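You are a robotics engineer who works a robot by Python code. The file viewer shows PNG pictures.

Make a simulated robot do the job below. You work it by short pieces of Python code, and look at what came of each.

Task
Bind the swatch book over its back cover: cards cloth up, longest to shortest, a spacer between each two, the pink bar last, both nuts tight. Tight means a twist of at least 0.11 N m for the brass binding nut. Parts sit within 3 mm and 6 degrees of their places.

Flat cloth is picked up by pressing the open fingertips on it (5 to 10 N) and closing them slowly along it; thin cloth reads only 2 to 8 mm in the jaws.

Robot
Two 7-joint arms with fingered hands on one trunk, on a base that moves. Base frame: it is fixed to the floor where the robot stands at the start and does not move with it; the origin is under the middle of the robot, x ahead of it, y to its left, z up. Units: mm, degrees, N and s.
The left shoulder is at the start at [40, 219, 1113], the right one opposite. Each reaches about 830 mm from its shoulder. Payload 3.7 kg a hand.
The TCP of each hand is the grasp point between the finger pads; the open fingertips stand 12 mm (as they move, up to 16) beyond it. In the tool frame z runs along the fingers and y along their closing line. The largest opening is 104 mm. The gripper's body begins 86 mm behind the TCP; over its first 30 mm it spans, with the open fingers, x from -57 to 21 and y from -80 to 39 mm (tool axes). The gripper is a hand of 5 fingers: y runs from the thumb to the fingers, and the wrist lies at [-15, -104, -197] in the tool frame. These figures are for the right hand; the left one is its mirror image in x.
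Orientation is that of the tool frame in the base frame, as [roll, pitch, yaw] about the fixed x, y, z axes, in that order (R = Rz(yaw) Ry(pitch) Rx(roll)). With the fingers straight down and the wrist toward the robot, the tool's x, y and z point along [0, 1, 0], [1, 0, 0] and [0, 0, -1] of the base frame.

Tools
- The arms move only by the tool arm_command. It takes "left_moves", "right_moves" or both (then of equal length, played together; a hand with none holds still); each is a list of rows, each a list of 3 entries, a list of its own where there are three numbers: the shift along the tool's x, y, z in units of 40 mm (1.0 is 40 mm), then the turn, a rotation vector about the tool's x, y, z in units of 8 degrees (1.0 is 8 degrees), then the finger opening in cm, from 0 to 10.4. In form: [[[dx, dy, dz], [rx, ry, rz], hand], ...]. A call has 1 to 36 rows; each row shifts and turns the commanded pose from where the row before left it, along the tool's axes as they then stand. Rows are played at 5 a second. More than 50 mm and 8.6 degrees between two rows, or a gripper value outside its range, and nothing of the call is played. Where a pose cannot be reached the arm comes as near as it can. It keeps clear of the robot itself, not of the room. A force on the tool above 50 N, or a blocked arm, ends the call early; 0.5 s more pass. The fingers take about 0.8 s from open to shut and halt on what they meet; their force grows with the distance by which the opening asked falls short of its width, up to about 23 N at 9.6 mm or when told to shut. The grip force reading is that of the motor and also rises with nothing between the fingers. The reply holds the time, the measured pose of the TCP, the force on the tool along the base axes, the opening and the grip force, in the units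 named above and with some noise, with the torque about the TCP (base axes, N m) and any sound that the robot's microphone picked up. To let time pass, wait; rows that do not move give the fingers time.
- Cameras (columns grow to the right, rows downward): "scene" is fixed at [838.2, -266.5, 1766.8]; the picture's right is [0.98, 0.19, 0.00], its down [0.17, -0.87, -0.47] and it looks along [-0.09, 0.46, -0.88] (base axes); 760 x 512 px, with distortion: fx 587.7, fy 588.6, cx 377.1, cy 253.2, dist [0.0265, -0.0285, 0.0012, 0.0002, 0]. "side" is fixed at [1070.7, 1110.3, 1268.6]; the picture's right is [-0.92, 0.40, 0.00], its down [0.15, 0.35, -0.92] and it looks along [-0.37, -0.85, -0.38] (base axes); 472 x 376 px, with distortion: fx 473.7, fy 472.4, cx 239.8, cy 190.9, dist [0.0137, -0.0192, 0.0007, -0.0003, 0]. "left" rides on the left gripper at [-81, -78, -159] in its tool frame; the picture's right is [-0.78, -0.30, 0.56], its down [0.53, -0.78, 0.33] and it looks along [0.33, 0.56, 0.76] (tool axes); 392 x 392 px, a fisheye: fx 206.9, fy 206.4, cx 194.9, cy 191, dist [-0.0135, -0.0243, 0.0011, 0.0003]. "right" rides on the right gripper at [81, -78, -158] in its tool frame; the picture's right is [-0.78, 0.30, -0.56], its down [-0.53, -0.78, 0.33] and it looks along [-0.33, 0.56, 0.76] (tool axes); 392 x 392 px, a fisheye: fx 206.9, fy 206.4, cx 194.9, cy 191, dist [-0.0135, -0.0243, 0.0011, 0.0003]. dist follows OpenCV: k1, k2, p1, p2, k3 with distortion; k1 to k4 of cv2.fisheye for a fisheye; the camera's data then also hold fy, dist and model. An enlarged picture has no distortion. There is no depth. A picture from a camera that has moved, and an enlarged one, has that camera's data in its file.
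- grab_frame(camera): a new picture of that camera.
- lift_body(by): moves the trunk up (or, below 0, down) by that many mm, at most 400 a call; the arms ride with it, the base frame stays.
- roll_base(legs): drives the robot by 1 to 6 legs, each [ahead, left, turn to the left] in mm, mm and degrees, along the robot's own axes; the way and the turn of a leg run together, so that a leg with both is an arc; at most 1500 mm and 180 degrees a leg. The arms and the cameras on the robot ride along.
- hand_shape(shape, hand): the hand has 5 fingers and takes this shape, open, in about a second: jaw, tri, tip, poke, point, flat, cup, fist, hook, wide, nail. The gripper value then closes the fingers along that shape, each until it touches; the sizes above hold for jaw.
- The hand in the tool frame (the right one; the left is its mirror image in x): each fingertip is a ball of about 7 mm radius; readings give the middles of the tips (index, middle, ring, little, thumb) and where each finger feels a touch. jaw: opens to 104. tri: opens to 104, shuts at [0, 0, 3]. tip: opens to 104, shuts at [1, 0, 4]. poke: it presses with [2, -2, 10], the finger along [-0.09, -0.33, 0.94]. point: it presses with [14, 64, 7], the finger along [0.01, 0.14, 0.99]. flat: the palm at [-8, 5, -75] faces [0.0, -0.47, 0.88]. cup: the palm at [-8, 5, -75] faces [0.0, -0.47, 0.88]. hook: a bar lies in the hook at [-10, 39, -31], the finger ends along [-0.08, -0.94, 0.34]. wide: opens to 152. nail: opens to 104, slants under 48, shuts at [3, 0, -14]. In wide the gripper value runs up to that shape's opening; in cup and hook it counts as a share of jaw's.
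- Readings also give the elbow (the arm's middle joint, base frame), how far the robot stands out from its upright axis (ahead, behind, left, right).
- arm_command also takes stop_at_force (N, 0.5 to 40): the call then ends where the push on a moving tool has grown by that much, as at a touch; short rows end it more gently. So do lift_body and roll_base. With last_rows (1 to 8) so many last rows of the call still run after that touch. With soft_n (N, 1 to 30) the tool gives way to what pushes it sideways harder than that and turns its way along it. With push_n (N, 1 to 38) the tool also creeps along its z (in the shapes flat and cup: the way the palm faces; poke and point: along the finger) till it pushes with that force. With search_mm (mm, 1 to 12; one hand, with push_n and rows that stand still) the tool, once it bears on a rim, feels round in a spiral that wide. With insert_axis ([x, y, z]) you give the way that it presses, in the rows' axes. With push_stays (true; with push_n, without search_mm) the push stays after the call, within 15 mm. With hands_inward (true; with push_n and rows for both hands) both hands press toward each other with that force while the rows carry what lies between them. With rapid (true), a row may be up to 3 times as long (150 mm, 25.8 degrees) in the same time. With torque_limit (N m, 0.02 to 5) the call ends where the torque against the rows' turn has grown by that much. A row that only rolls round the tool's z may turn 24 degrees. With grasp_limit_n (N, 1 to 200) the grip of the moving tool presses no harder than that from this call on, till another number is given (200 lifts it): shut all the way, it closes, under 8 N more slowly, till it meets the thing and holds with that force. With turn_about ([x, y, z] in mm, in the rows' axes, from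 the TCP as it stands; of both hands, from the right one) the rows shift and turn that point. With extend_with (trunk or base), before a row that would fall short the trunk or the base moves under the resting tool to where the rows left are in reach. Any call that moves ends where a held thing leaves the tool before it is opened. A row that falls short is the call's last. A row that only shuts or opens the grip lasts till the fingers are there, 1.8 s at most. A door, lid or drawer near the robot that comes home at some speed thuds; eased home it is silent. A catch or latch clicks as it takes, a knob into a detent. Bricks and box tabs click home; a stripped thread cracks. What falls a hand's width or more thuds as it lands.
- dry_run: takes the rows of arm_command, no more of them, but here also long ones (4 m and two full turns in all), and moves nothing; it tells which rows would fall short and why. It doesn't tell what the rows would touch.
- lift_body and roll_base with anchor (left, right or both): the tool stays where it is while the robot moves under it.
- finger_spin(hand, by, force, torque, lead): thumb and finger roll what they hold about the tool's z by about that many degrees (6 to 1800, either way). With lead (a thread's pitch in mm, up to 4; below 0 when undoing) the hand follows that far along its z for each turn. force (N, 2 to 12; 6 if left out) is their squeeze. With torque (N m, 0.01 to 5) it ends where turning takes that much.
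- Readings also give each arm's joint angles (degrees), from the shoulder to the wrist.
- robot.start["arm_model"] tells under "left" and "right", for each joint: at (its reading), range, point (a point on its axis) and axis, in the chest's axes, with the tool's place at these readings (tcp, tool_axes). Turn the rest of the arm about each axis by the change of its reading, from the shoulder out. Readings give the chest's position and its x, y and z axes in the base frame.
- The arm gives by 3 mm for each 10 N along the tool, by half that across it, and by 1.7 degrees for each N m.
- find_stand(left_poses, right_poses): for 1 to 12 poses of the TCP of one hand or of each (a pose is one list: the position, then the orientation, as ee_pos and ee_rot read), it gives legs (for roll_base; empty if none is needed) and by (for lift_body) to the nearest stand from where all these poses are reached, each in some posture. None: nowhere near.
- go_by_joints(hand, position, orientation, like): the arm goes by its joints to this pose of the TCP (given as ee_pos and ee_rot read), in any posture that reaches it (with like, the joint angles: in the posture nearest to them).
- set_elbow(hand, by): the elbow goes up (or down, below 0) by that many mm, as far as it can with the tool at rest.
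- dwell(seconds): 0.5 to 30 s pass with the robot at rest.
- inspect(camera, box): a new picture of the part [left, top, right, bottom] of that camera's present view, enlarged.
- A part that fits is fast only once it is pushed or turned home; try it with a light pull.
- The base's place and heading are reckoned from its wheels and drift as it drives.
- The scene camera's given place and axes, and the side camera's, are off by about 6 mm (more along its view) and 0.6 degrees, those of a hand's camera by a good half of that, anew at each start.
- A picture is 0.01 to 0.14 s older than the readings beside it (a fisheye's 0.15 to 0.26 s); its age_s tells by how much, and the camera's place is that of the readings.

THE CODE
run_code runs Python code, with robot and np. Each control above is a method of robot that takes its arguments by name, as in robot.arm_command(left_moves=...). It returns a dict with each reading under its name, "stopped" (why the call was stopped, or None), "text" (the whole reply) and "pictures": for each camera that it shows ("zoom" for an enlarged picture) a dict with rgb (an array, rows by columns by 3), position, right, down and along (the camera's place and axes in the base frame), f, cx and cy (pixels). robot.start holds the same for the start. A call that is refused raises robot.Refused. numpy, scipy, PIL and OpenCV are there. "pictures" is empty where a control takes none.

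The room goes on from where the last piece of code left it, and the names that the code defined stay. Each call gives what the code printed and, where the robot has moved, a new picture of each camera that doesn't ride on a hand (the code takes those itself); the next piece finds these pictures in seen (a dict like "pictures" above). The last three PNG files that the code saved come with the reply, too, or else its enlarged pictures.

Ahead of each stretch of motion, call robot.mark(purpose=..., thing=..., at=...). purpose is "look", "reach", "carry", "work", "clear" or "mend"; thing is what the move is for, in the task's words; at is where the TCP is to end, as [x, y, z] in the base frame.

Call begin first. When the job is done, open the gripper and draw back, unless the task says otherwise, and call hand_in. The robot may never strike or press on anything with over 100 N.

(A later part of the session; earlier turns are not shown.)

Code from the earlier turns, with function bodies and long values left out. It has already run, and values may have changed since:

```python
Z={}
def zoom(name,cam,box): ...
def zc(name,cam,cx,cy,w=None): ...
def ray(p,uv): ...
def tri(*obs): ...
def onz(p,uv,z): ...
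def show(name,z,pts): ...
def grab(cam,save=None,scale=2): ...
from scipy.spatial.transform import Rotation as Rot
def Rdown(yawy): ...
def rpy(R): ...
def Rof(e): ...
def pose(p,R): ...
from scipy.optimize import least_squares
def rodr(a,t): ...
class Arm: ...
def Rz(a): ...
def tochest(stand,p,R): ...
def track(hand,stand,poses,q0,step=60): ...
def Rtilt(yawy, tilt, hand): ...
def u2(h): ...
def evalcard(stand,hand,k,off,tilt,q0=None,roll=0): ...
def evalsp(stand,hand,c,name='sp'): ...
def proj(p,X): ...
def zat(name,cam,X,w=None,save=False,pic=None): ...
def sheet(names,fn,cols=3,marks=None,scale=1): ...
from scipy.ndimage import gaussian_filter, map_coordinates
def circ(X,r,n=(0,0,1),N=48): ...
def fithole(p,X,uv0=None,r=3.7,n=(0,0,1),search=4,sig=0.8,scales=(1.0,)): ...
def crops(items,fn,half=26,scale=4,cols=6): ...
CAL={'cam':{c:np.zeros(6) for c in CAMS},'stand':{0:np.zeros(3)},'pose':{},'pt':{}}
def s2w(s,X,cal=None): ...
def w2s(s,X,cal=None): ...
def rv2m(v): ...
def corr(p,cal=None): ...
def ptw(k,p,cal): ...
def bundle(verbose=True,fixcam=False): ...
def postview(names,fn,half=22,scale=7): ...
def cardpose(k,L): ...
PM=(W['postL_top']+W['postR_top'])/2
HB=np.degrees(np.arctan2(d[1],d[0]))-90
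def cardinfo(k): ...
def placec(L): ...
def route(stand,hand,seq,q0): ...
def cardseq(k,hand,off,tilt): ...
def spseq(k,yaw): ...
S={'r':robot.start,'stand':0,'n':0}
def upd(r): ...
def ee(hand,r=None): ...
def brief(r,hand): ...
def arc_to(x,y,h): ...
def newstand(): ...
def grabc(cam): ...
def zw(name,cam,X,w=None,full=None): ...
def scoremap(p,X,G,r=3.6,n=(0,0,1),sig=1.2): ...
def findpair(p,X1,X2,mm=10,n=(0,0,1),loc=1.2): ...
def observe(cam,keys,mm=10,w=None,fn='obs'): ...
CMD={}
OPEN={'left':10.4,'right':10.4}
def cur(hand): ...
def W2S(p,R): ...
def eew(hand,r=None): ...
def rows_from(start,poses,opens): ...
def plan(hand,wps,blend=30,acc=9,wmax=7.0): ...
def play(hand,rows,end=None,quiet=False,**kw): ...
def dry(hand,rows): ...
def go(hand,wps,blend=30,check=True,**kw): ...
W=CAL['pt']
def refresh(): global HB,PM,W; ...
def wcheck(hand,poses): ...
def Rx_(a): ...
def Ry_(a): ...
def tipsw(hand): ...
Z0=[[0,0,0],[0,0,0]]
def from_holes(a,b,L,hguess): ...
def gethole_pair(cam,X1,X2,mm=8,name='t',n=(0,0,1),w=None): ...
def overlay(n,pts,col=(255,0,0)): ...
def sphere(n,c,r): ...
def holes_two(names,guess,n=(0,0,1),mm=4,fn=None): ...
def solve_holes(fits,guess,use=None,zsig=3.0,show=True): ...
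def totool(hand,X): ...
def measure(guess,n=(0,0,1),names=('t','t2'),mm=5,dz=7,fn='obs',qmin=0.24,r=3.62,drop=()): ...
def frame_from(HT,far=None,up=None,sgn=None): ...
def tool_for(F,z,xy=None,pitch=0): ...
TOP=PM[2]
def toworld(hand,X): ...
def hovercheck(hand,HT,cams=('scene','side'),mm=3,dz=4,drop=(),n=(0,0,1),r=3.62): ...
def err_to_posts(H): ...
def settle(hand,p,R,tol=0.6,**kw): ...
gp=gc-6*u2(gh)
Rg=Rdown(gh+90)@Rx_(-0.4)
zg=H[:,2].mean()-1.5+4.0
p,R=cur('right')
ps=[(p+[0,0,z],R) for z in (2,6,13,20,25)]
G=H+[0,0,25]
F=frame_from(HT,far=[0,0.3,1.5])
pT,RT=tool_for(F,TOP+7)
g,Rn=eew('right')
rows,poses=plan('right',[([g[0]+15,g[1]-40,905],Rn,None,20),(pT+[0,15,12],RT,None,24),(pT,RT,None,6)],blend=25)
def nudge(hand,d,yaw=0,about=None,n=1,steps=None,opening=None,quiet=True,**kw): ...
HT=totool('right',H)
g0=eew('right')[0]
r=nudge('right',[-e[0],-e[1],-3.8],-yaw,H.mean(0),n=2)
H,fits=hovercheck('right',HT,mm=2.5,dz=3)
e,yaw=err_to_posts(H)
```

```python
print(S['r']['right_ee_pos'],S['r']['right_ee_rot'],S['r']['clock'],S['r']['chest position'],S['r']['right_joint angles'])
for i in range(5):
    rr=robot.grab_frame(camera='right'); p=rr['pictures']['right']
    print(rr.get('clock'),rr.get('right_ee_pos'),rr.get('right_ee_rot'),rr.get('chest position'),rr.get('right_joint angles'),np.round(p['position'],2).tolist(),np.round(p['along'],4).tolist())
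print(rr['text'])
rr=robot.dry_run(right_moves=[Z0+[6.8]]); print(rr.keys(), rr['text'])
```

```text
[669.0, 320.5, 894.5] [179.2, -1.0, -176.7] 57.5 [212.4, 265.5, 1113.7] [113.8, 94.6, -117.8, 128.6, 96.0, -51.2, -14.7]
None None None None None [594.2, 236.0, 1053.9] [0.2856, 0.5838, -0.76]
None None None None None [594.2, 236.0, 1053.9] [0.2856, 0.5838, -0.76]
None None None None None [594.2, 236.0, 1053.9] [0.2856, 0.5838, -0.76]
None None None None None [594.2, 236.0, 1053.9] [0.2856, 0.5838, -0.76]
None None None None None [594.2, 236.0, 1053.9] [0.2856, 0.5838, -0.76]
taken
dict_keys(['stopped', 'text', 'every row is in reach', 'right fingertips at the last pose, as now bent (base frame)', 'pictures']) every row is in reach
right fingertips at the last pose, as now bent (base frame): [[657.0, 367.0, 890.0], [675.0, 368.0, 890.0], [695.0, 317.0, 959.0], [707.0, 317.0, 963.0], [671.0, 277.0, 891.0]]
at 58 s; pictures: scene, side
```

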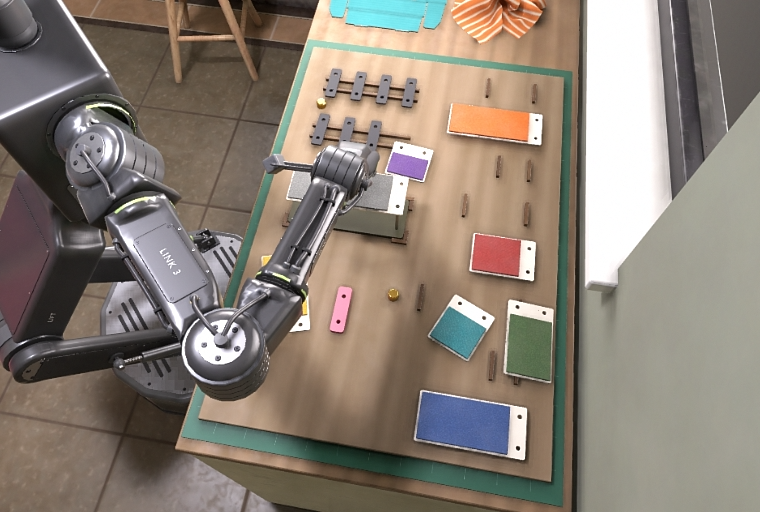

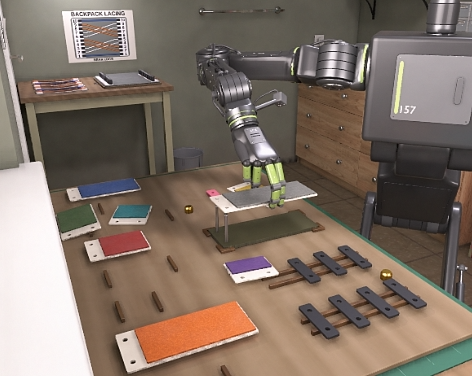

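```python
def camR(p):
    U,_,V=np.linalg.svd(np.column_stack([p['right'],p['down'],p['along']])); return U@V
MOUNT={}
for hd in('left','right'):
    pp=robot.start['pictures'][hd]; p0,R0=ee(hd,robot.start); MOUNT[hd]=(R0.T@(pp['position']-p0),R0.T@camR(pp)); print(hd,np.round(MOUNT[hd][0],2).tolist())
def ee_cam(hd):
    p=robot.grab_frame(camera=hd)['pictures'][hd]; R=camR(p)@MOUNT[hd][1].T; return np.array(p['position'])-R@MOUNT[hd][0],R
for hd in('right','left'):
    p,R=ee_cam(hd); print(hd,p,np.round(rpy(R),2).tolist(),S['r'][hd+'_ee_pos'],S['r'][hd+'_ee_rot'])
print(open('now.json').read()[:1500])
```

```text
left [-83.57, -76.97, -157.22]
right [81.4, -79.17, -156.76]
right [667.4 321.5 896.4] [179.31, -1.22, -176.67] [669.0, 320.5, 894.5] [179.2, -1.0, -176.7]
left [ 285.9  840.1 1128.6] [-179.79, 0.03, 137.33] [287.8, 840.9, 1126.7] [-180.0, 0.1, 137.3]
{"scene": "pics/277_scene", "side": "pics/277_side"}
at 58 s; pictures: none, as the robot has not moved
```

```python
print({k:np.round(v,2).tolist() for k,v in CAL['pose'].items()})
MOUNT['right']=(np.array([81,-78,-158.]),MOUNT['right'][1]); MOUNT['left']=(np.array([-81,-78,-159.]),MOUNT['left'][1])
LOG=[]
def upd(r):
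    if 'right_ee_pos' in r:
        S['r']=r; S['cam']={h:ee_cam(h) for h in('left','right')}
        LOG.append({h:(np.array(r[h+'_ee_pos']),Rof(r[h+'_ee_rot']),*S['cam'][h]) for h in('left','right')})
    return r
def ee(hand,r=None):
    if r is not None: return np.array(r[hand+'_ee_pos'],float),Rof(r[hand+'_ee_rot'])
    return S['cam'][hand]
upd(S['r'])
HT=totool('right',H); print(np.round(HT,2)); g0,R0=eew('right')
r=nudge('right',[-e[0],-e[1],-1.2],-yaw,H.mean(0),n=1); g1,R1=eew('right'); print(g1-g0,np.round(Rot.from_matrix(R1@R0.T).as_rotvec(degrees=True),2).tolist(),r['right_joint angles'])
H,fits=hovercheck('right',HT,mm=2.5,dz=3); e,yaw=err_to_posts(H); print(np.round(totool('right',H),2).tolist())
```

```text
{'l0': [0.05, 0.01, 0.03, -0.0, 0.0, 0.0], 'r0': [-0.07, -0.03, -0.01, 0.04, 0.02, 0.01], 'r1_0': [-0.26, 0.02, 0.36, -0.06, -0.06, 0.03], 'r1_1': [0.4, 0.04, -0.79, 0.02, 0.03, -0.05], 'r1_2': [-0.14, -0.05, 0.42, 0.01, -0.04, 0.01]}
[[-98.1 -21.4  -1.4]
 [-98.5  26.6  -1.1]]
[ 0.3 -1.2 -3.4] [-0.07, -0.06, -0.49] [113.5, 94.7, -117.9, 128.5, 95.6, -51.0, -14.5]
holes [[769.48, 293.71, 891.9], [768.58, 341.71, 892.12]] n 4 res px [0.0, -0.0, -0.1, -0.0, 0.0, 0.0, -0.1, 0.0] sd [0.07, 0.08, 0.09, 0.07, 0.08, 0.09]
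holes minus posts: dx 0.16 dy -0.72 dz 2.45 yaw -0.08, height diff 0.21
[[-98.88, -21.05, -2.4], [-99.27, 26.95, -2.09]]
at 58 s; pictures: scene, side, obs.png, t.png
```

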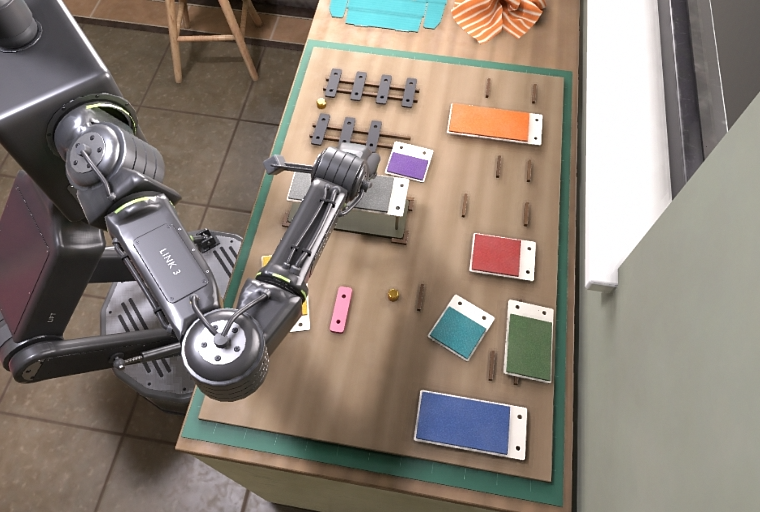

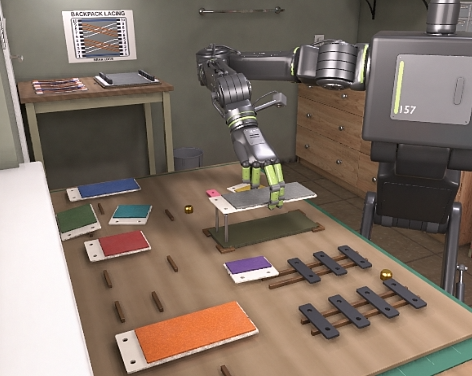

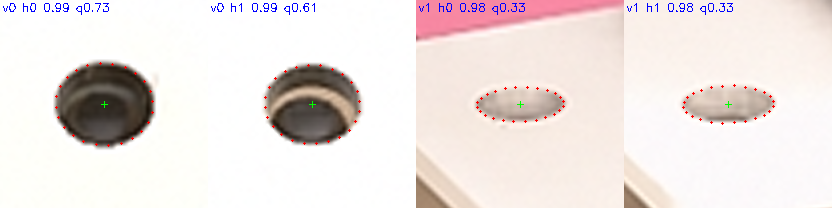

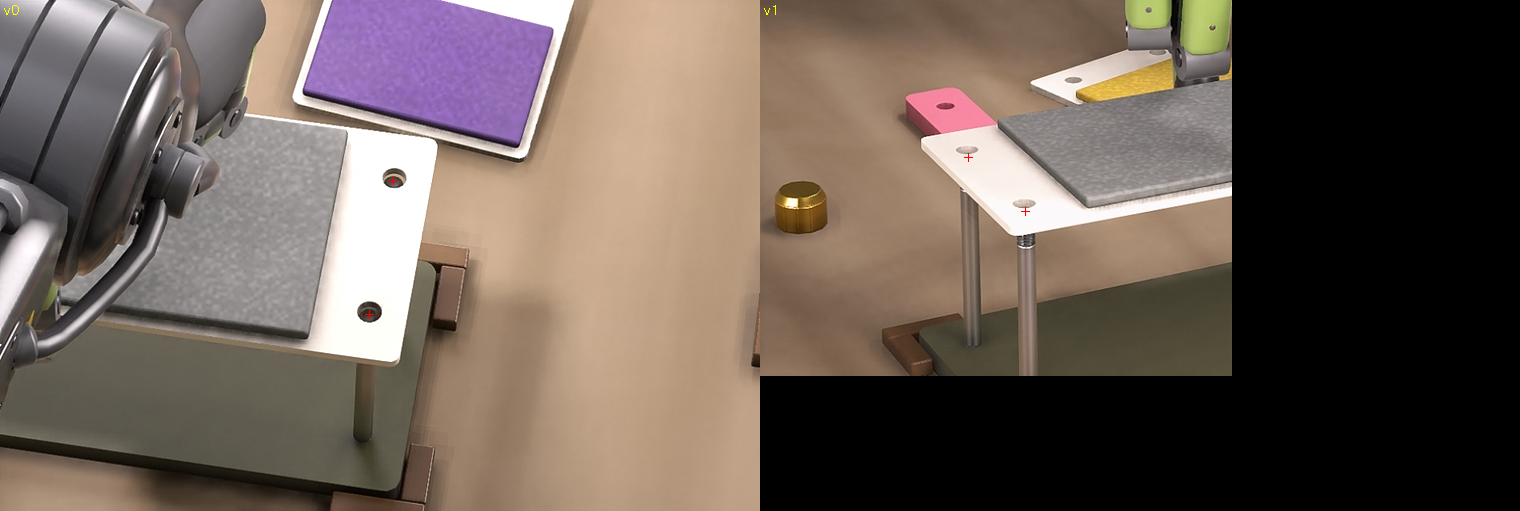

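```python
HT=totool('right',H)
r=nudge('right',[-e[0]*.7,-e[1]*.7,-12],0,steps=[.15,.35,.65,1],quiet=False)
G=toworld('right',HT); print(G)
zw('v0','scene',G.mean(0)); zw('v1','side',G.mean(0)-[30,0,0]); sheet(['v0','v1'],'t',marks={n:list(proj(corr(Z[n]),G)) for n in('v0','v1')})
```

```text
t=59.1 stopped=None pos=[669.4, 321.8, 880.3] rot=[179.3, -1.0, -177.2] F=[0.5, -0.1, 0.0] T=[0.01, 0.01, 0.02] w=78.3 ff=10.2
    right_fingertips: [[9.1, 46.5, 5.2], [-9.3, 46.8, 3.5], [-25.1, -5.3, -64.4], [-36.9, -4.7, -70.3], [0.3, -44.6, 3.0]]
    right_touch: [[8.9, 42.8, 5.1], [-9.5, 41.7, 3.3], -, -, [-0.8, -38.0, 2.4]]
    right_joint angles: [111.7, 94.2, -119.2, 128.2, 94.2, -48.4, -14.7]
    right_elbow: [630.1, -74.2, 1103.3]
    right joints allow a turn about the tool's z of: [50.0, -190.0]
    world [671.6 313.2 880.7] miss None
[[771.1 294.8 880.9]
 [770.2 342.8 881.1]]
at 59 s; pictures: scene, side, t.png
```

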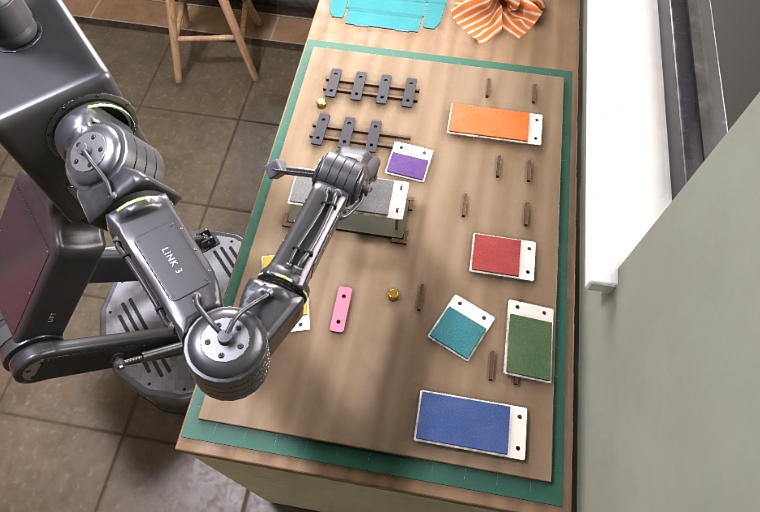

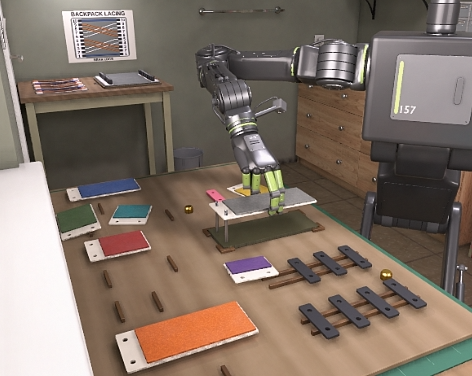

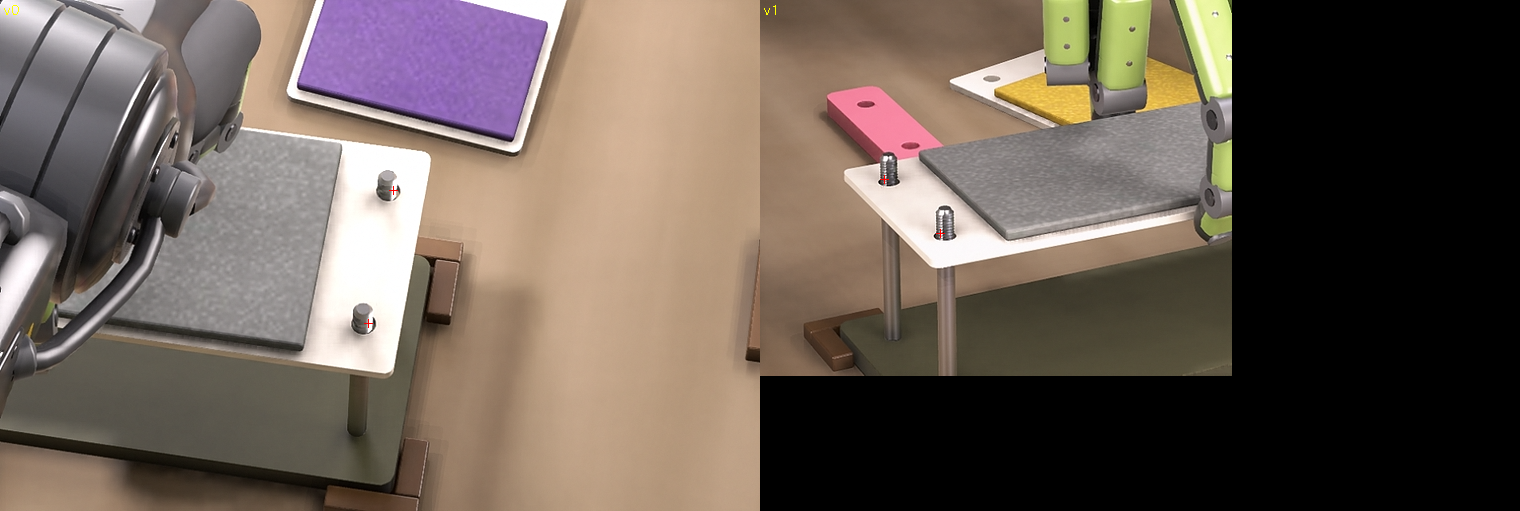

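```python
def ramp(dist,v=9,v0=4):
    zs=[];z=0
    while z<dist-1e-6:
        z=min(dist,z+min(v,max(2.5,(dist-z)*0.5),v0+3*len(zs))); zs.append(z/dist)
    return zs
r=nudge('right',[0,0,-52],steps=ramp(52),quiet=False,stop_at_force=4)
zw('v1','side',[720,318,840],w=100); 
robot.mark(purpose='clear',thing='grey card (longest)',at=w2s(1,[671,315,870]).tolist())
r=play('right',[Z0+[8.0],Z0+[9.2]],quiet=True)
zw('v0','scene',[720,318,830]); zw('v2','side',[720,318,840],w=100); sheet(['v1','v2','v0'],'t',cols=2)
```

```text
t=61.9 stopped=None pos=[668.6, 320.8, 829.6] rot=[179.3, -1.0, -177.2] F=[-0.3, -0.1, 1.7] T=[-0.08, 0.02, 0.01] w=77.8 ff=10.1
    right_fingertips: [[9.1, 46.5, 5.2], [-9.5, 46.5, 3.9], [-25.1, -5.3, -64.4], [-36.9, -4.7, -70.3], [0.3, -44.6, 3.0]]
    right_touch: [[9.4, 41.5, 5.1], [-8.6, 41.3, 4.0], -, -, [0.1, -38.9, 4.3]]
    right_joint angles: [104.9, 91.7, -124.0, 125.9, 89.0, -38.1, -15.6]
    right_elbow: [639.4, -61.1, 1105.3]
    right joints allow a turn about the tool's z of: [140.0, -190.0]
    world [671.9 312.5 828.6] miss None
at 63 s; pictures: scene, side, t.png
```

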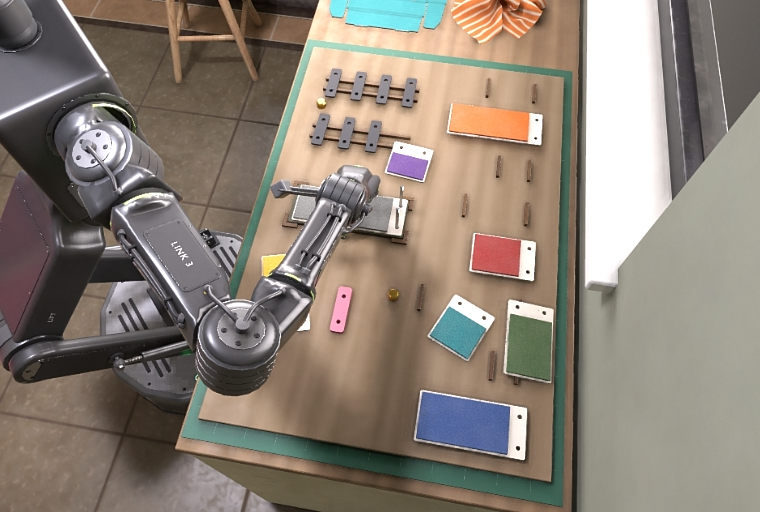

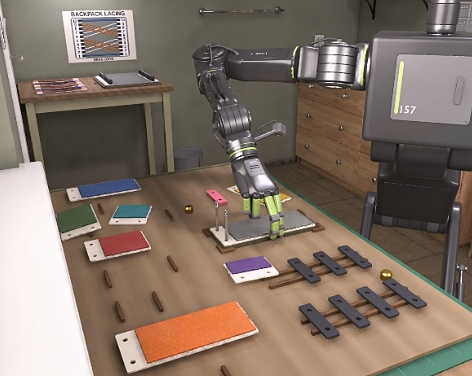

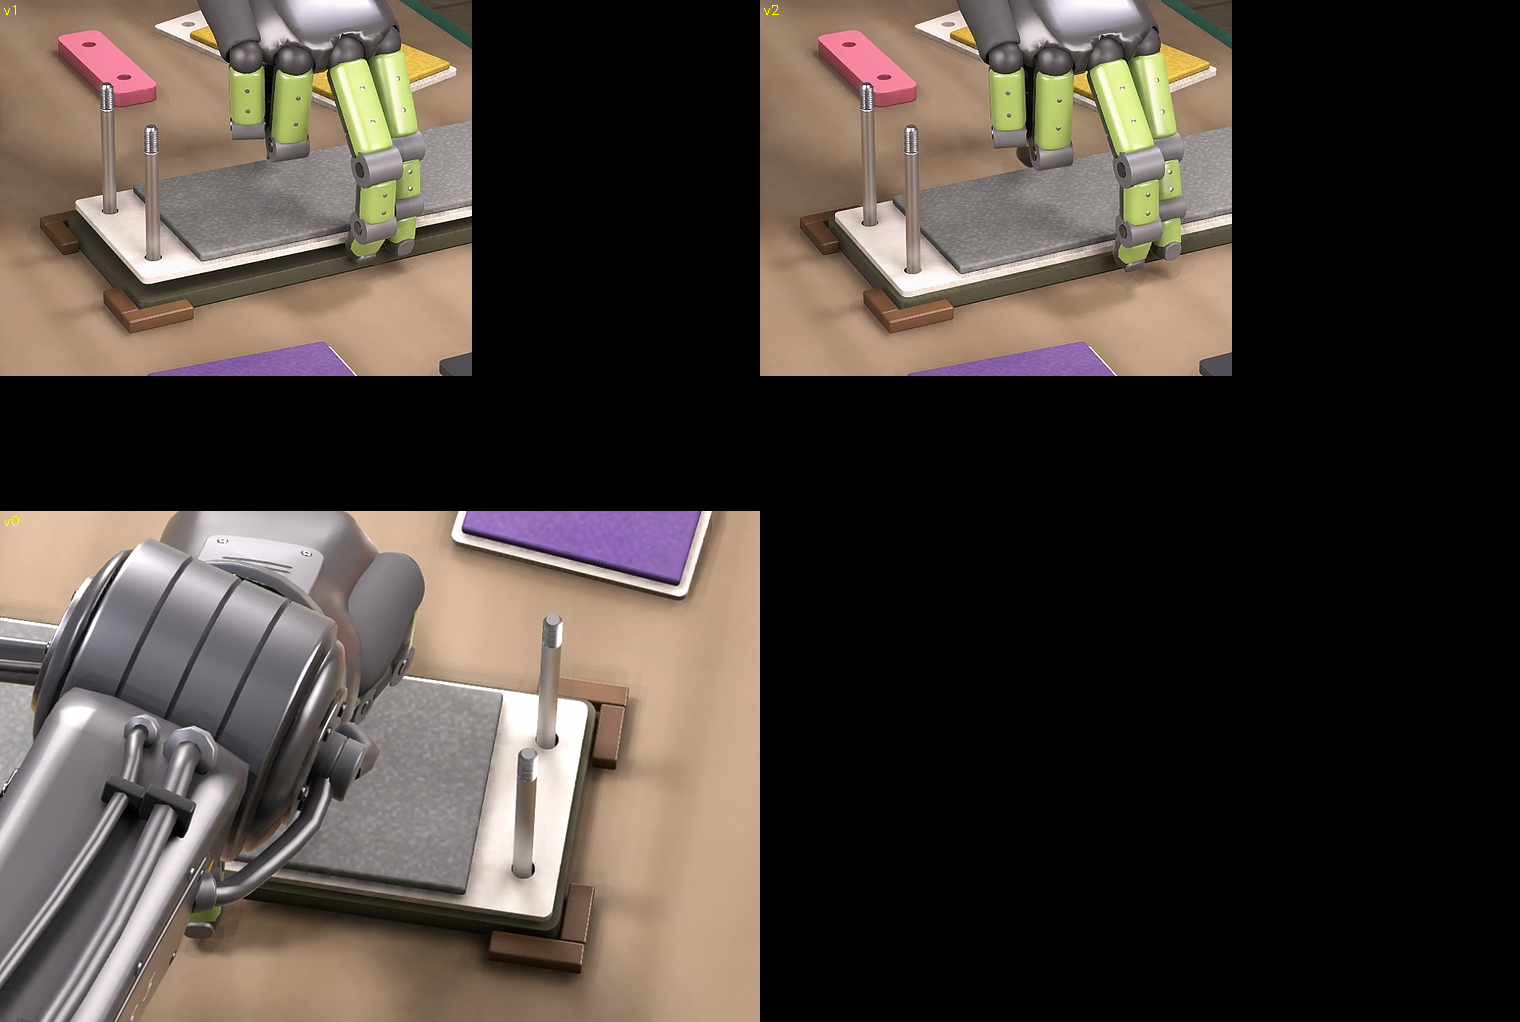

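```python
L_=np.array([np.r_[l['left'][0],l['left'][2]] for l in LOG]); print(L_, L_.std(0))
NC={'left':0,'right':0}
def avgpose(a,b,w):  # a + w*(b-a)
    return a[0]+w*(b[0]-a[0]), Rot.from_rotvec(w*Rot.from_matrix(b[1]@a[1].T).as_rotvec()).as_matrix()@a[1]
def ee(hand,r=None):
    if r is not None: return np.array(r[hand+'_ee_pos'],float),Rof(r[hand+'_ee_rot'])
    return avgpose(ee(hand,S['r']),S['cam'][hand],0.5)
def apply_rows(start,rows):
    p,R=start
    for d,w,_ in rows: p=p+R@np.array(d)*40; R=R@Rot.from_rotvec(np.array(w)*8,degrees=True).as_matrix()
    return p,R
def play(hand,rows,end=None,quiet=False,**kw):
    pred=apply_rows(cur(hand),rows)
    for i in range(0,len(rows),36):
        r=upd(robot.arm_command(**{hand+'_moves':rows[i:i+36]},**kw)); S['n']+=1
        if r['stopped'] or 'out of reach' in r['text']: break
    OPEN[hand]=rows[-1][2]; m=ee(hand); miss=m[0]-pred[0]
    ok=not r['stopped'] and 'out of reach' not in r['text'] and 'push_n' not in kw and np.linalg.norm(miss)<4
    if ok: NC[hand]+=1; CMD[hand]=avgpose(pred,m,max(0.15,1/(NC[hand]+1)))
    else: NC[hand]=0; CMD.pop(hand,None)
    if not quiet or r['stopped'] or 'out of reach' in r['text']:
        brief(r,hand); print('    world',eew(hand)[0],'miss',miss,np.round(Rot.from_matrix(m[1]@pred[1].T).as_rotvec(degrees=True),2).tolist())
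    return r
def nudge(hand,d,yaw=0,about=None,n=1,steps=None,opening=None,quiet=True,**kw):
    p,R=cur(hand); Rs=Rz(-CAL['stand'][S['stand']][2]); d=Rs@np.array(d,float); Ry=Rz(yaw); sh=np.zeros(3)
    if yaw and about is not None:
        a=w2s(S['stand'],about); sh=Ry@(p-a)+a-p
    zs=steps if steps is not None else [(i+1)/n for i in range(n)]
    ps=[(p+sh+[d[0],d[1],d[2]*f],Ry@R) for f in zs]
    return play(hand,rows_from((p,R),ps,[OPEN[hand] if opening is None else opening]*len(ps)),None,quiet=quiet,**kw)
def postscore(p,X,D):
    v=X-p['position']; s=np.cross(v,[0,0,1.]); s/=np.linalg.norm(s); f=np.cross([0,0,1.],s)
    P=[];N=[]
    for sg in(-1,1):
        for z in np.arange(3,11.1,.5): P.append(X+sg*2.9*s-[0,0,z]); N.append(sg*s)
    for a in np.linspace(0,2*np.pi,24,endpoint=False): u=np.cos(a)*s+np.sin(a)*f; P.append(X+1.9*u); N.append(u)
    P=np.array(P);N=np.array(N); uv=proj(p,P)
    tang=np.where(np.arange(len(P))[:,None]<34,[0,0,1.],np.cross(N,[0,0,1.])); t=proj(p,P+.1*tang)-uv; nn=np.column_stack([t[:,1],-t[:,0]]); nn/=np.linalg.norm(nn,axis=1)[:,None]
    g=np.log(p['rgb'].astype(float)+25); G=[(gaussian_filter(g[...,c],.8,order=(0,1)),gaussian_filter(g[...,c],.8,order=(1,0))) for c in range(3)]
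    off=proj(p,X+D)-proj(p,X); Q=off[:,None,:]+uv[None]; co=[Q[...,1],Q[...,0]]
    m=np.sqrt(sum((map_coordinates(gx,co,order=1)*nn[:,0]+map_coordinates(gy,co,order=1)*nn[:,1])**2 for gx,gy in G))
    return np.sqrt(m+1e-3).mean(1)
def postfit(names,fn=None,rng=2.0):
    d=np.arange(-rng,rng+.01,.1); D=np.array([[x,y,0] for x in d for y in d]); out=[]; it=[]
    for k in('postL_top','postR_top'):
        sc=sum(postscore(corr(Z[n]),W[k],D) for n in names); out.append(D[sc.argmax()])
        for n in names:
            p=corr(Z[n]); X=W[k]+out[-1]; it.append((n+k[4],p,proj(p,X-[0,0,3]),np.vstack([proj(p,circ(X,1.9,N=32)),proj(p,circ(X-[0,0,11],3,N=32))])))
    if fn: crops(it,fn,half=24,scale=5,cols=4)
    return np.array(out)
PB=postfit(['s_posts','d_posts']); print('bias',PB)
PM0=PM.copy(); HB0=HB
def postcheck(cams=('scene','side'),fn='posts'):
    global PM,HB
    ns=[]
    for c in cams: zw('p_'+c,c,PM0-[0,0,5]); ns.append('p_'+c)
    d=postfit(ns,fn)-PB; Lp=W['postL_top']+d[0]; Rp=W['postR_top']+d[1]; v=Lp-Rp
    print('posts moved',np.round(d[:,:2],2).tolist()); PM=(Lp+Rp)/2; HB=np.degrees(np.arctan2(v[1],v[0]))-90
postcheck(); print(PM,HB)
def locate(key,cams=('scene','side'),mm=4,dz=2,n=(0,0,1),G=None,r=3.62,fn='obs',drop=()):
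    G=np.array([W[key+'_h2'],W[key+'_h1']]) if G is None else np.array(G); ns=[]
    for i,c in enumerate(cams): zw('v%d'%i,c,G.mean(0),w=None if c in('scene','side') else 70); ns.append('v%d'%i)
    H,fits=measure(G,names=ns,mm=mm,dz=dz,n=n,r=r,fn=fn,drop=drop); print(key,'moved',np.round(H-G,1).tolist()); return H
HB1=locate('B1',r=3.75)
```

```text
[[ 287.8  840.9 1126.7  288.5  839.1 1126.9]
 [ 287.8  840.9 1126.7  288.5  839.1 1126.9]
 [ 287.8  840.9 1126.7  288.5  839.1 1126.9]
 [ 287.7  840.9 1126.7  288.4  839.1 1127. ]
 [ 287.8  840.9 1126.7  288.4  839.1 1126.9]] [0. 0. 0. 0. 0. 0.]
bias [[-0.1 -0.2  0. ]
 [-0.1 -0.1  0. ]]
posts moved [[0.1, 0.0], [0.0, -0.1]]
[768.9 318.4 889.6] 1.025707426248161
holes [[575.33, 471.62, 824.05], [575.73, 519.61, 824.04]] n 4 res px [-0.0, 0.0, -0.1, -0.1, -0.0, -0.0, -0.1, 0.1] sd [0.08, 0.08, 0.09, 0.08, 0.07, 0.09]
B1 moved [[-0.5, 1.1, -0.0], [0.8, 1.1, -0.0]]
at 63 s; pictures: posts.png, obs.png
```

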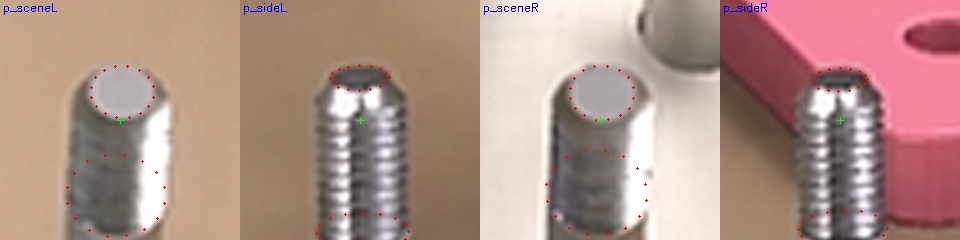

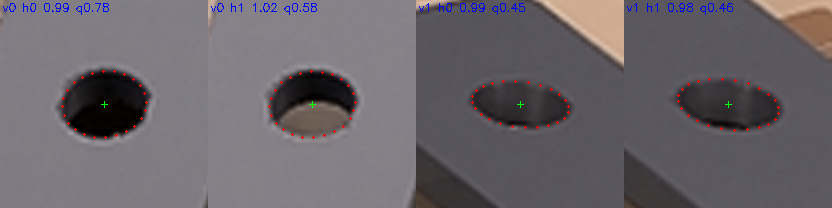

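```python
def headof(H):
    d=H[1]-H[0]; return np.degrees(np.arctan2(d[1],d[0]))-90
def mark(purpose,thing,p): robot.mark(purpose=purpose,thing=thing,at=[float(v) for v in w2s(S['stand'],p)])
def gochk(hand,wps,blend=30,**kw):
    rows,poses=plan(hand,wps,blend); ok=wcheck(hand,poses)
    if not ok: raise RuntimeError('path fails the arm model')
    return play(hand,rows,**kw)
def close(hand,force,w=6.8,pre=(8.2,7.4)): return play(hand,[Z0+[x] for x in list(pre)+[w,w]],grasp_limit_n=force)
H=HB1; c=H.mean(0); Rg=Rdown(headof(H)+90)@Rx_(-0.4); zg=c[2]-2+3.9
mark('reach','first spacer',[*c[:2],zg])
g,Rn=eew('right')
r=gochk('right',[([g[0]-5,g[1]+3,868],Rn,9.2,18),([*c[:2],858],Rg,9.0,30),([*c[:2],zg],Rg,9.0,10)],blend=22)
print(tipsw('right')-[c[0],c[1],c[2]-2])
zw('v0','right',c,w=130); zw('v1','side',c); sheet(['v0','v1'],'t',marks={n:list(proj(corr(Z[n]),np.vstack([H,tipsw('right')[[0,1,4]]]))) for n in('v0','v1')},scale=1.5)
```

```text
wrist dist 291..324 ik err 0.0 qmin [  60.   51. -108.  124.   52.  -62.  -15.] qmax [ 90.  92. -74. 131.  91. -39.  31.]
t=67.0 stopped=None pos=[568.2, 499.9, 826.3] rot=[179.8, 0.0, -178.9] F=[0.3, 0.5, 0.4] T=[-0.02, 0.0, 0.03] w=91.6 ff=0.0
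    right_fingertips: [[9.2, 53.9, 3.7], [-8.9, 52.1, 3.6], [-24.1, -6.8, -56.7], [-37.3, -9.9, -62.9], [-0.3, -52.4, 3.0]]
    right_joint angles: [92.7, 50.0, -112.4, 124.0, 51.9, -42.8, 47.2]
    right_elbow: [719.7, 146.7, 1114.3]
    right joints allow a turn about the tool's z of: [130.0, -20.0]
    world [574.7 495.  826.5] miss [-0.8 -0.6  0.6] [-0.29, -0.02, 0.26]
[[ -9.8  53.4   0.9]
 [  8.3  51.5   1. ]
 [ 23.3  -7.6  61.2]
 [ 36.5 -10.7  67.4]
 [ -0.7 -53.    1.4]]
at 67 s; pictures: scene, side, t.png
```

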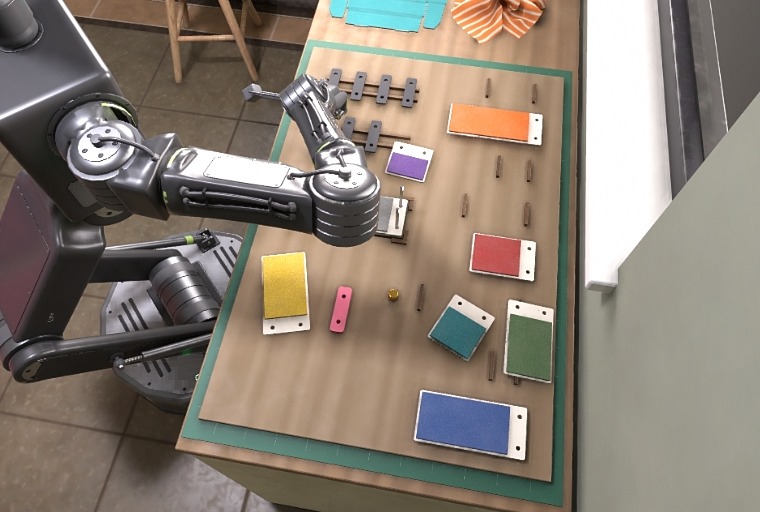

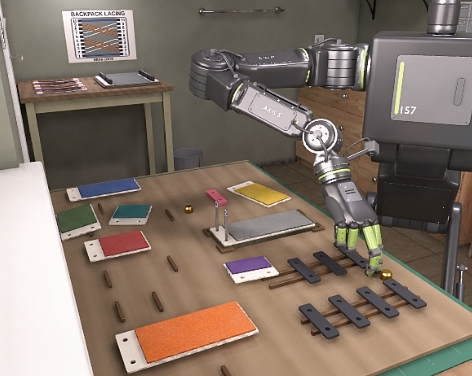

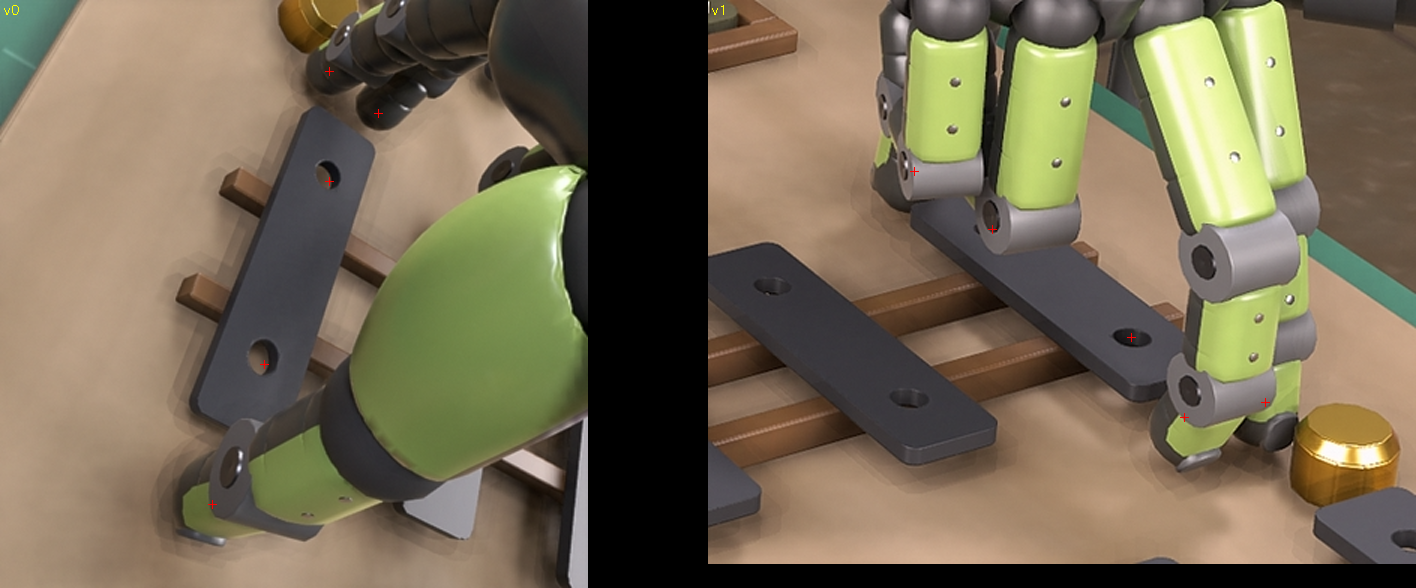

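```python
def camtool(hand):
    d=CAL['cam'][hand]; o,R=MOUNT[hand]; return o+R@d[:3],R@rv2m(d[3:])
def intool(p,hand):
    """the picture with its pose in the tool frame"""
    o,R=camtool(hand); q=dict(p); q.update(position=o,right=R[:,0],down=R[:,1],along=R[:,2]); return q
def handholes(hand,G,n=(0,0,-1),w=110,mm=5,r=3.75,dzdiff=0.0,sdiff=0.3,fn='obs',show=True):
    """two holes near G (tool frame), from the hand camera alone"""
    full=grabc(hand); G=np.array(G,float); u,v=proj(intool(full,hand),G.mean(0))
    p=robot.inspect(camera=hand,box=[int(u-w/2),int(v-w/2),int(u+w/2),int(v+w/2)])['pictures']['zoom']; p.update(cam=hand,stand=S['stand'],pose=full['pose']); Z['hh']=p
    q=intool(p,hand); ppm=q['f']/((G[0]-q['position'])@q['along']); f=[]
    d=np.arange(-mm*ppm,mm*ppm+.1,1.0); Gd=np.array(np.meshgrid(d,d)).reshape(2,-1).T
    m=scoremap(q,G[0],Gd,r=r,n=n,sig=1.8)+scoremap(q,G[1],Gd,r=r,n=n,sig=1.8); o=Gd[m.argmax()]
    f=[fithole(q,X,proj(q,X)+o,r=r,n=n,search=5,sig=0.9) for X in G]
    def res(v):
        H=v.reshape(2,3); return np.r_[(proj(q,H[0])-f[0][0])/.3,(proj(q,H[1])-f[1][0])/.3,(np.linalg.norm(H[0]-H[1])-48)/.05,(H[1,2]-H[0,2]-dzdiff)/sdiff]
    s=least_squares(res,G.ravel()); H=s.x.reshape(2,3)
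    if fn: crops([(f'h{j} {x[1]:.2f} q{x[2]:.2f}',q,x[0],x[3]) for j,x in enumerate(f)],fn,half=30,scale=4)
    if show: print('hand cam holes (tool)',np.round(H,2).tolist(),'sd',np.round(np.sqrt(np.diag(np.linalg.inv(s.jac.T@s.jac))),2).tolist())
    return H,f,q
Gt=totool('right',H); print(Gt,camtool('right')[0])
Ht,f,q=handholes('right',Gt,dzdiff=Gt[1,2]-Gt[0,2],sdiff=0.15)
```

```text
[[ -0.7 -23.4   2.4]
 [ -0.9  24.6   2.5]] [  78.9  -75.9 -153.7]
hand cam holes (tool) [[0.01, -22.19, 2.29], [-0.22, 25.81, 2.39]] sd [0.31, 0.24, 0.57, 0.25, 0.26, 0.5]
at 67 s; pictures: obs.png
```

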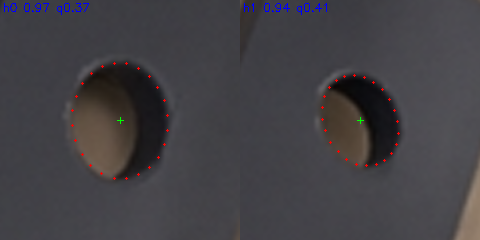

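```python
r=close('right',7,w=7.0,pre=(8.2,7.6))
mark('carry','first spacer',[*PM[:2],835])
g,Rn=eew('right'); r=nudge('right',[0,0,22],steps=[.1,.3,.65,1],quiet=False)
Ht,f,q=handholes('right',Ht)
zw('v1','side',toworld('right',Ht).mean(0)); sheet(['hh','v1'],'t',scale=1.5,marks={'v1':list(proj(corr(Z['v1']),toworld('right',Ht)))})
```

```text
t=68.8 stopped=None pos=[568.2, 499.9, 826.4] rot=[179.8, 0.0, -178.9] F=[-0.3, 0.0, 0.1] T=[0.01, -0.02, 0.01] w=76.5 ff=7.0
    right_mean force: [0.08, 0.1, -0.05]
    right_fingertips: [[8.0, 46.0, 4.0], [-9.0, 44.4, 4.3], [-25.1, -4.9, -64.4], [-36.1, -7.4, -69.1], [-0.3, -45.0, 3.3]]
    right_touch: [[7.9, 40.0, 4.1], [-6.4, 39.7, 4.3], -, -, [0.5, -39.8, 2.9]]
    right_joint angles: [92.7, 50.0, -112.4, 124.0, 51.9, -42.8, 47.2]
    right_elbow: [719.7, 146.7, 1114.3]
    right joints allow a turn about the tool's z of: [130.0, -20.0]
    world [574.8 495.  826.6] miss [-0.4 -0.3  0.4] [-0.14, -0.01, 0.13]
t=69.9 stopped=None pos=[568.3, 502.3, 847.7] rot=[179.8, 0.0, -178.9] F=[1.1, -0.3, 0.0] T=[-0.02, 0.01, 0.02] w=76.5 ff=6.7
    right_fingertips: [[8.0, 46.0, 4.0], [-9.0, 44.4, 4.3], [-25.3, -4.6, -65.6], [-37.3, -5.5, -70.4], [-0.3, -45.0, 3.3]]
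    right_touch: [[7.6, 40.4, 4.2], [-6.5, 40.0, 4.1], -, -, [-0.1, -39.5, 3.6]]
    right_joint angles: [95.8, 50.6, -111.3, 125.1, 56.5, -44.3, 45.4]
    right_elbow: [717.9, 146.4, 1127.8]
    right joints allow a turn about the tool's z of: [130.0, -20.0]
    world [574.1 496.9 848.2] miss [-0.9  1.7 -0.2] [-0.05, 0.11, 0.05]
hand cam holes (tool) [[0.1, -20.17, 3.28], [0.34, 27.83, 3.28]] sd [0.42, 0.32, 0.8, 0.3, 0.33, 0.59]
at 70 s; pictures: scene, side, obs.png, t.png
```

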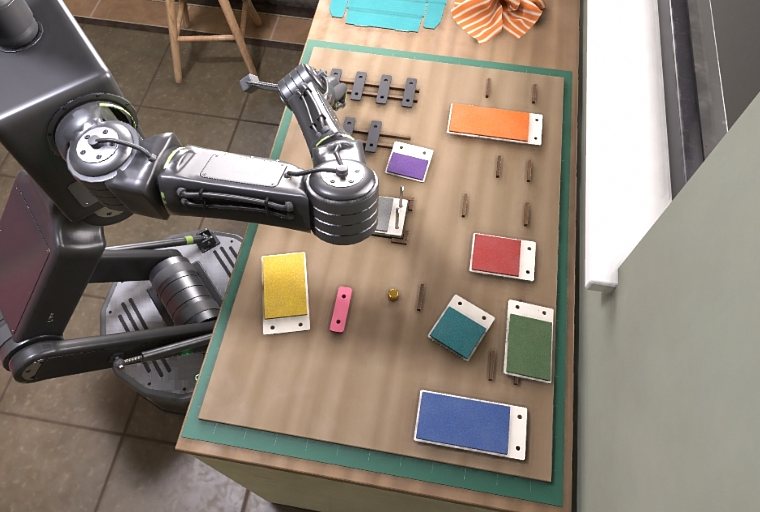

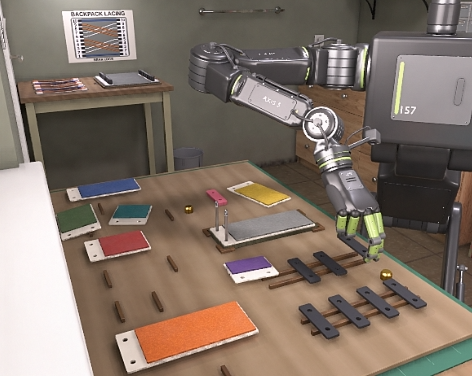

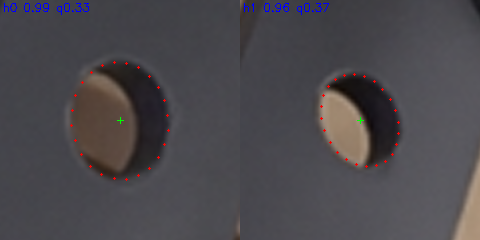

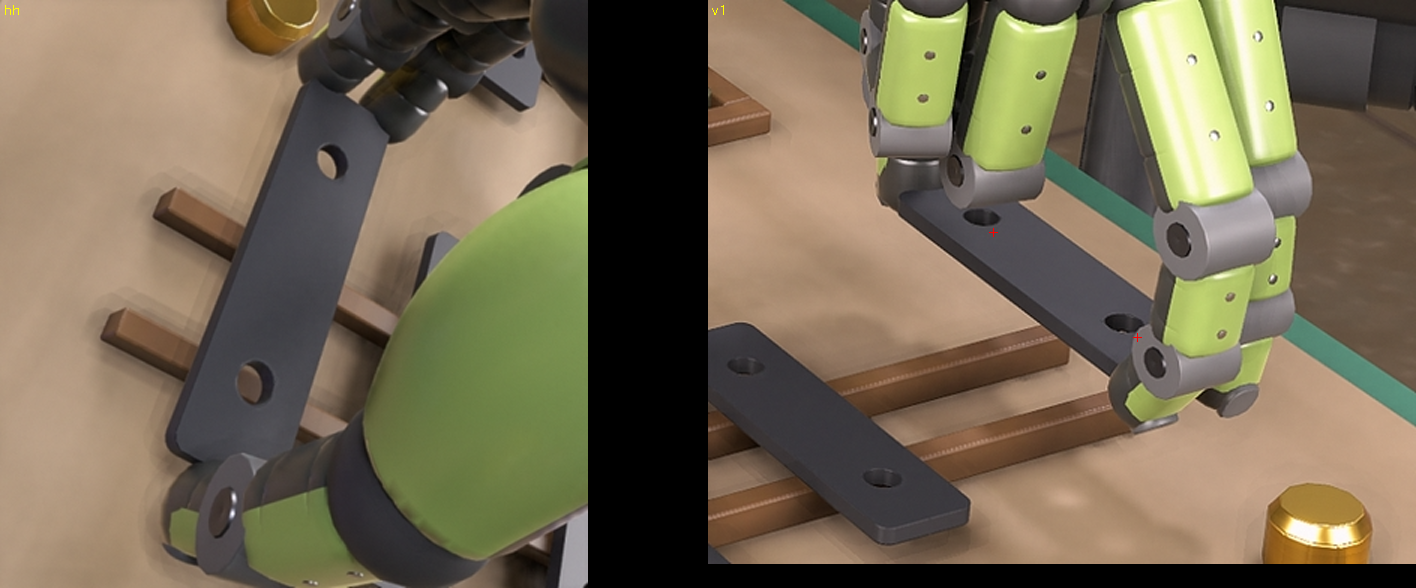

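```python
STATIC={k:np.array([W[k+'_h1'],W[k+'_h2']]) for k in ['A1','A2','A3','A4','purple','pink','or','red','teal','green','yel','blue']}
NRM={'green':(0.15,0,1),'purple':(0,-0.12,1)}
def handpose(hand,mm=4,fn='stat',keys=None,sig=(2,2,2,.3,.3,.3)):
    """correct the hand camera's present pose on holes of unmoved parts"""
    full=grabc(hand); CAL['pose'].pop(full['pose'],None); pc=corr(full); ob=[]; it=[]
    for k in (keys or STATIC):
        X=STATIC[k]; uv=proj(pc,X)
        if np.linalg.norm(uv-[195,191],axis=1).max()>178: continue
        nm='st_'+k; zw(nm,hand,X.mean(0),w=max(44,np.abs(uv[0]-uv[1]).max()*1.7),full=full); p=corr(Z[nm]); dark=k[0] in 'AB'
        for j,(u,s,q,E) in enumerate(findpair(p,X[0],X[1],mm,n=NRM.get(k,(0,0,1)))):
            ppm=p['f']/((X[j]-p['position'])@p['along'])
            if q>(0.27 if dark else 0.33): ob.append((Z[nm],X[j],u,max(.35,.07*ppm)*(2.5 if dark else 1),k)); it.append((f'{k} {s:.2f} q{q:.2f}',p,u,E))
    def res(v):
        CAL['pose'][full['pose']]=v
        return np.r_[np.concatenate([(proj(corr(p),X)-u)/sg for p,X,u,sg,k in ob]),v/np.array(sig)]
    s=least_squares(res,np.zeros(6),loss='soft_l1',f_scale=1.5); res(s.x)
    print('hand pose fix',np.round(s.x,2).tolist(),'n',len(ob),sorted({o[4] for o in ob}),'rms',round(float(np.sqrt(np.mean(s.fun[:-6]**2))),2))
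    if fn and it: crops(it,fn,half=30,scale=2,cols=10)
    return full
def fused(hand,Ht,cams=('side',),r=3.75,fn='obs',qmin=0.26,drop=(),dzdiff=0.0):
    """held part's holes in the world: hand camera (pose fixed on unmoved parts) + fixed cameras"""
    handpose(hand)
    Ht2,f,q=handholes(hand,Ht,r=r,fn=None,show=False,mm=2.5,dzdiff=Ht[1,2]-Ht[0,2]); pw=corr(Z['hh']); o,R=camtool(hand)
    Rw=np.column_stack([pw['right'],pw['down'],pw['along']]); G=(Ht2-o)@R@Rw.T+pw['position']
    fits={'hh':f}; it=[(f'hand h{j} {x[1]:.2f} q{x[2]:.2f}',q,x[0],x[3]) for j,x in enumerate(f)]; names=['hh']
    for i,c in enumerate(cams):
        nm='v%d'%i; p=corr(zw(nm,c,G.mean(0))); ff=[]; names.append(nm)
        for j in(0,1):
            d=G[j]-pw['position']; d/=np.linalg.norm(d); Xs=G[j]+np.outer(np.arange(-3,3.01,.15),d); sc=scoremap(p,G[j],proj(p,Xs)-proj(p,G[j]),r=r,sig=1.0)
            x=fithole(p,Xs[sc.argmax()],r=r,search=2); ff.append(x); it.append((f'{c} h{j} {x[1]:.2f} q{x[2]:.2f}',p,x[0],x[3]))
        fits[nm]=ff
    crops(it,fn,half=28,scale=4,cols=6)
    use={(nm,j) for nm in fits for j in(0,1) if fits[nm][j][2]>qmin and (nm,j) not in drop}
    print('hand camera alone',np.round(G,2).tolist(),sorted(use))
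    H=solve_holes(fits,G,use=use,zsig=1.0)
    sheet(names,'t',marks={nm:[proj(corr(Z[nm]),PM+s*24*np.r_[u2(HB+90),0]) for s in(-1,1)] for nm in names})
    return H
Hs=Ht-[0,1.5,1.0]
F=frame_from(Hs,up=[0,0,-1]); pT,RT=tool_for(F,TOP+4+5); print(pT,rpy(RT))
g,Rn=eew('right')
r=gochk('right',[([g[0]+25,g[1]-25,905],Rn,None,22),(pT+[-15,15,12],RT,None,28),(pT,RT,None,6)],blend=25)
H=fused('right',Ht); e,yaw=err_to_posts(H)
```

```text
[769.2 316.1 900.8] [-180.     0.  -179.3]
wrist dist 310..392 ik err 0.0 qmin [  61.   52. -102.  108.   58.  -57.  -29.] qmax [ 89.  87. -63. 127. 105. -49.  41.]
t=74.5 stopped=None pos=[767.1, 325.3, 900.0] rot=[-180.0, -0.1, -178.0] F=[-0.4, -0.4, 0.2] T=[0.0, -0.03, 0.02] w=77.6 ff=6.6
    right_fingertips: [[8.0, 46.0, 4.0], [-9.0, 44.4, 4.3], [-24.6, -4.0, -64.5], [-37.3, -5.5, -70.4], [1.3, -45.2, 3.7]]
    right_touch: [[8.2, 40.7, 4.1], [-6.3, 41.0, 3.4], -, -, [1.4, -38.7, 3.7]]
    right_joint angles: [106.6, 87.2, -109.3, 108.0, 107.6, -53.9, -30.3]
    right_elbow: [654.3, -43.8, 1113.9]
    right joints allow a turn about the tool's z of: [170.0, -160.0]
    world [768.5 315.5 900.4] miss [-0.6 -0.5 -0.4] [-0.08, 0.14, -0.04]
hand pose fix [2.26, -1.21, 0.4, 0.03, -0.06, 0.09] n 12 ['A1', 'A2', 'A3', 'A4', 'purple', 'red'] rms 0.18
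hand camera alone [[768.81, 293.92, 898.16], [768.49, 341.92, 898.06]] [('hh', 0), ('hh', 1), ('v0', 0)]
holes [[768.35, 293.56, 899.15], [768.23, 341.56, 898.6]] n 3 res px [0.1, 0.1, -0.0, 0.0, 0.1, 0.1] sd [0.07, 0.08, 0.09, 0.14, 0.12, 0.24]
holes minus posts: dx -0.63 dy -0.82 dz 9.32 yaw -0.88, height diff -0.55
at 75 s; pictures: scene, side, stat.png, obs.png, t.png
```

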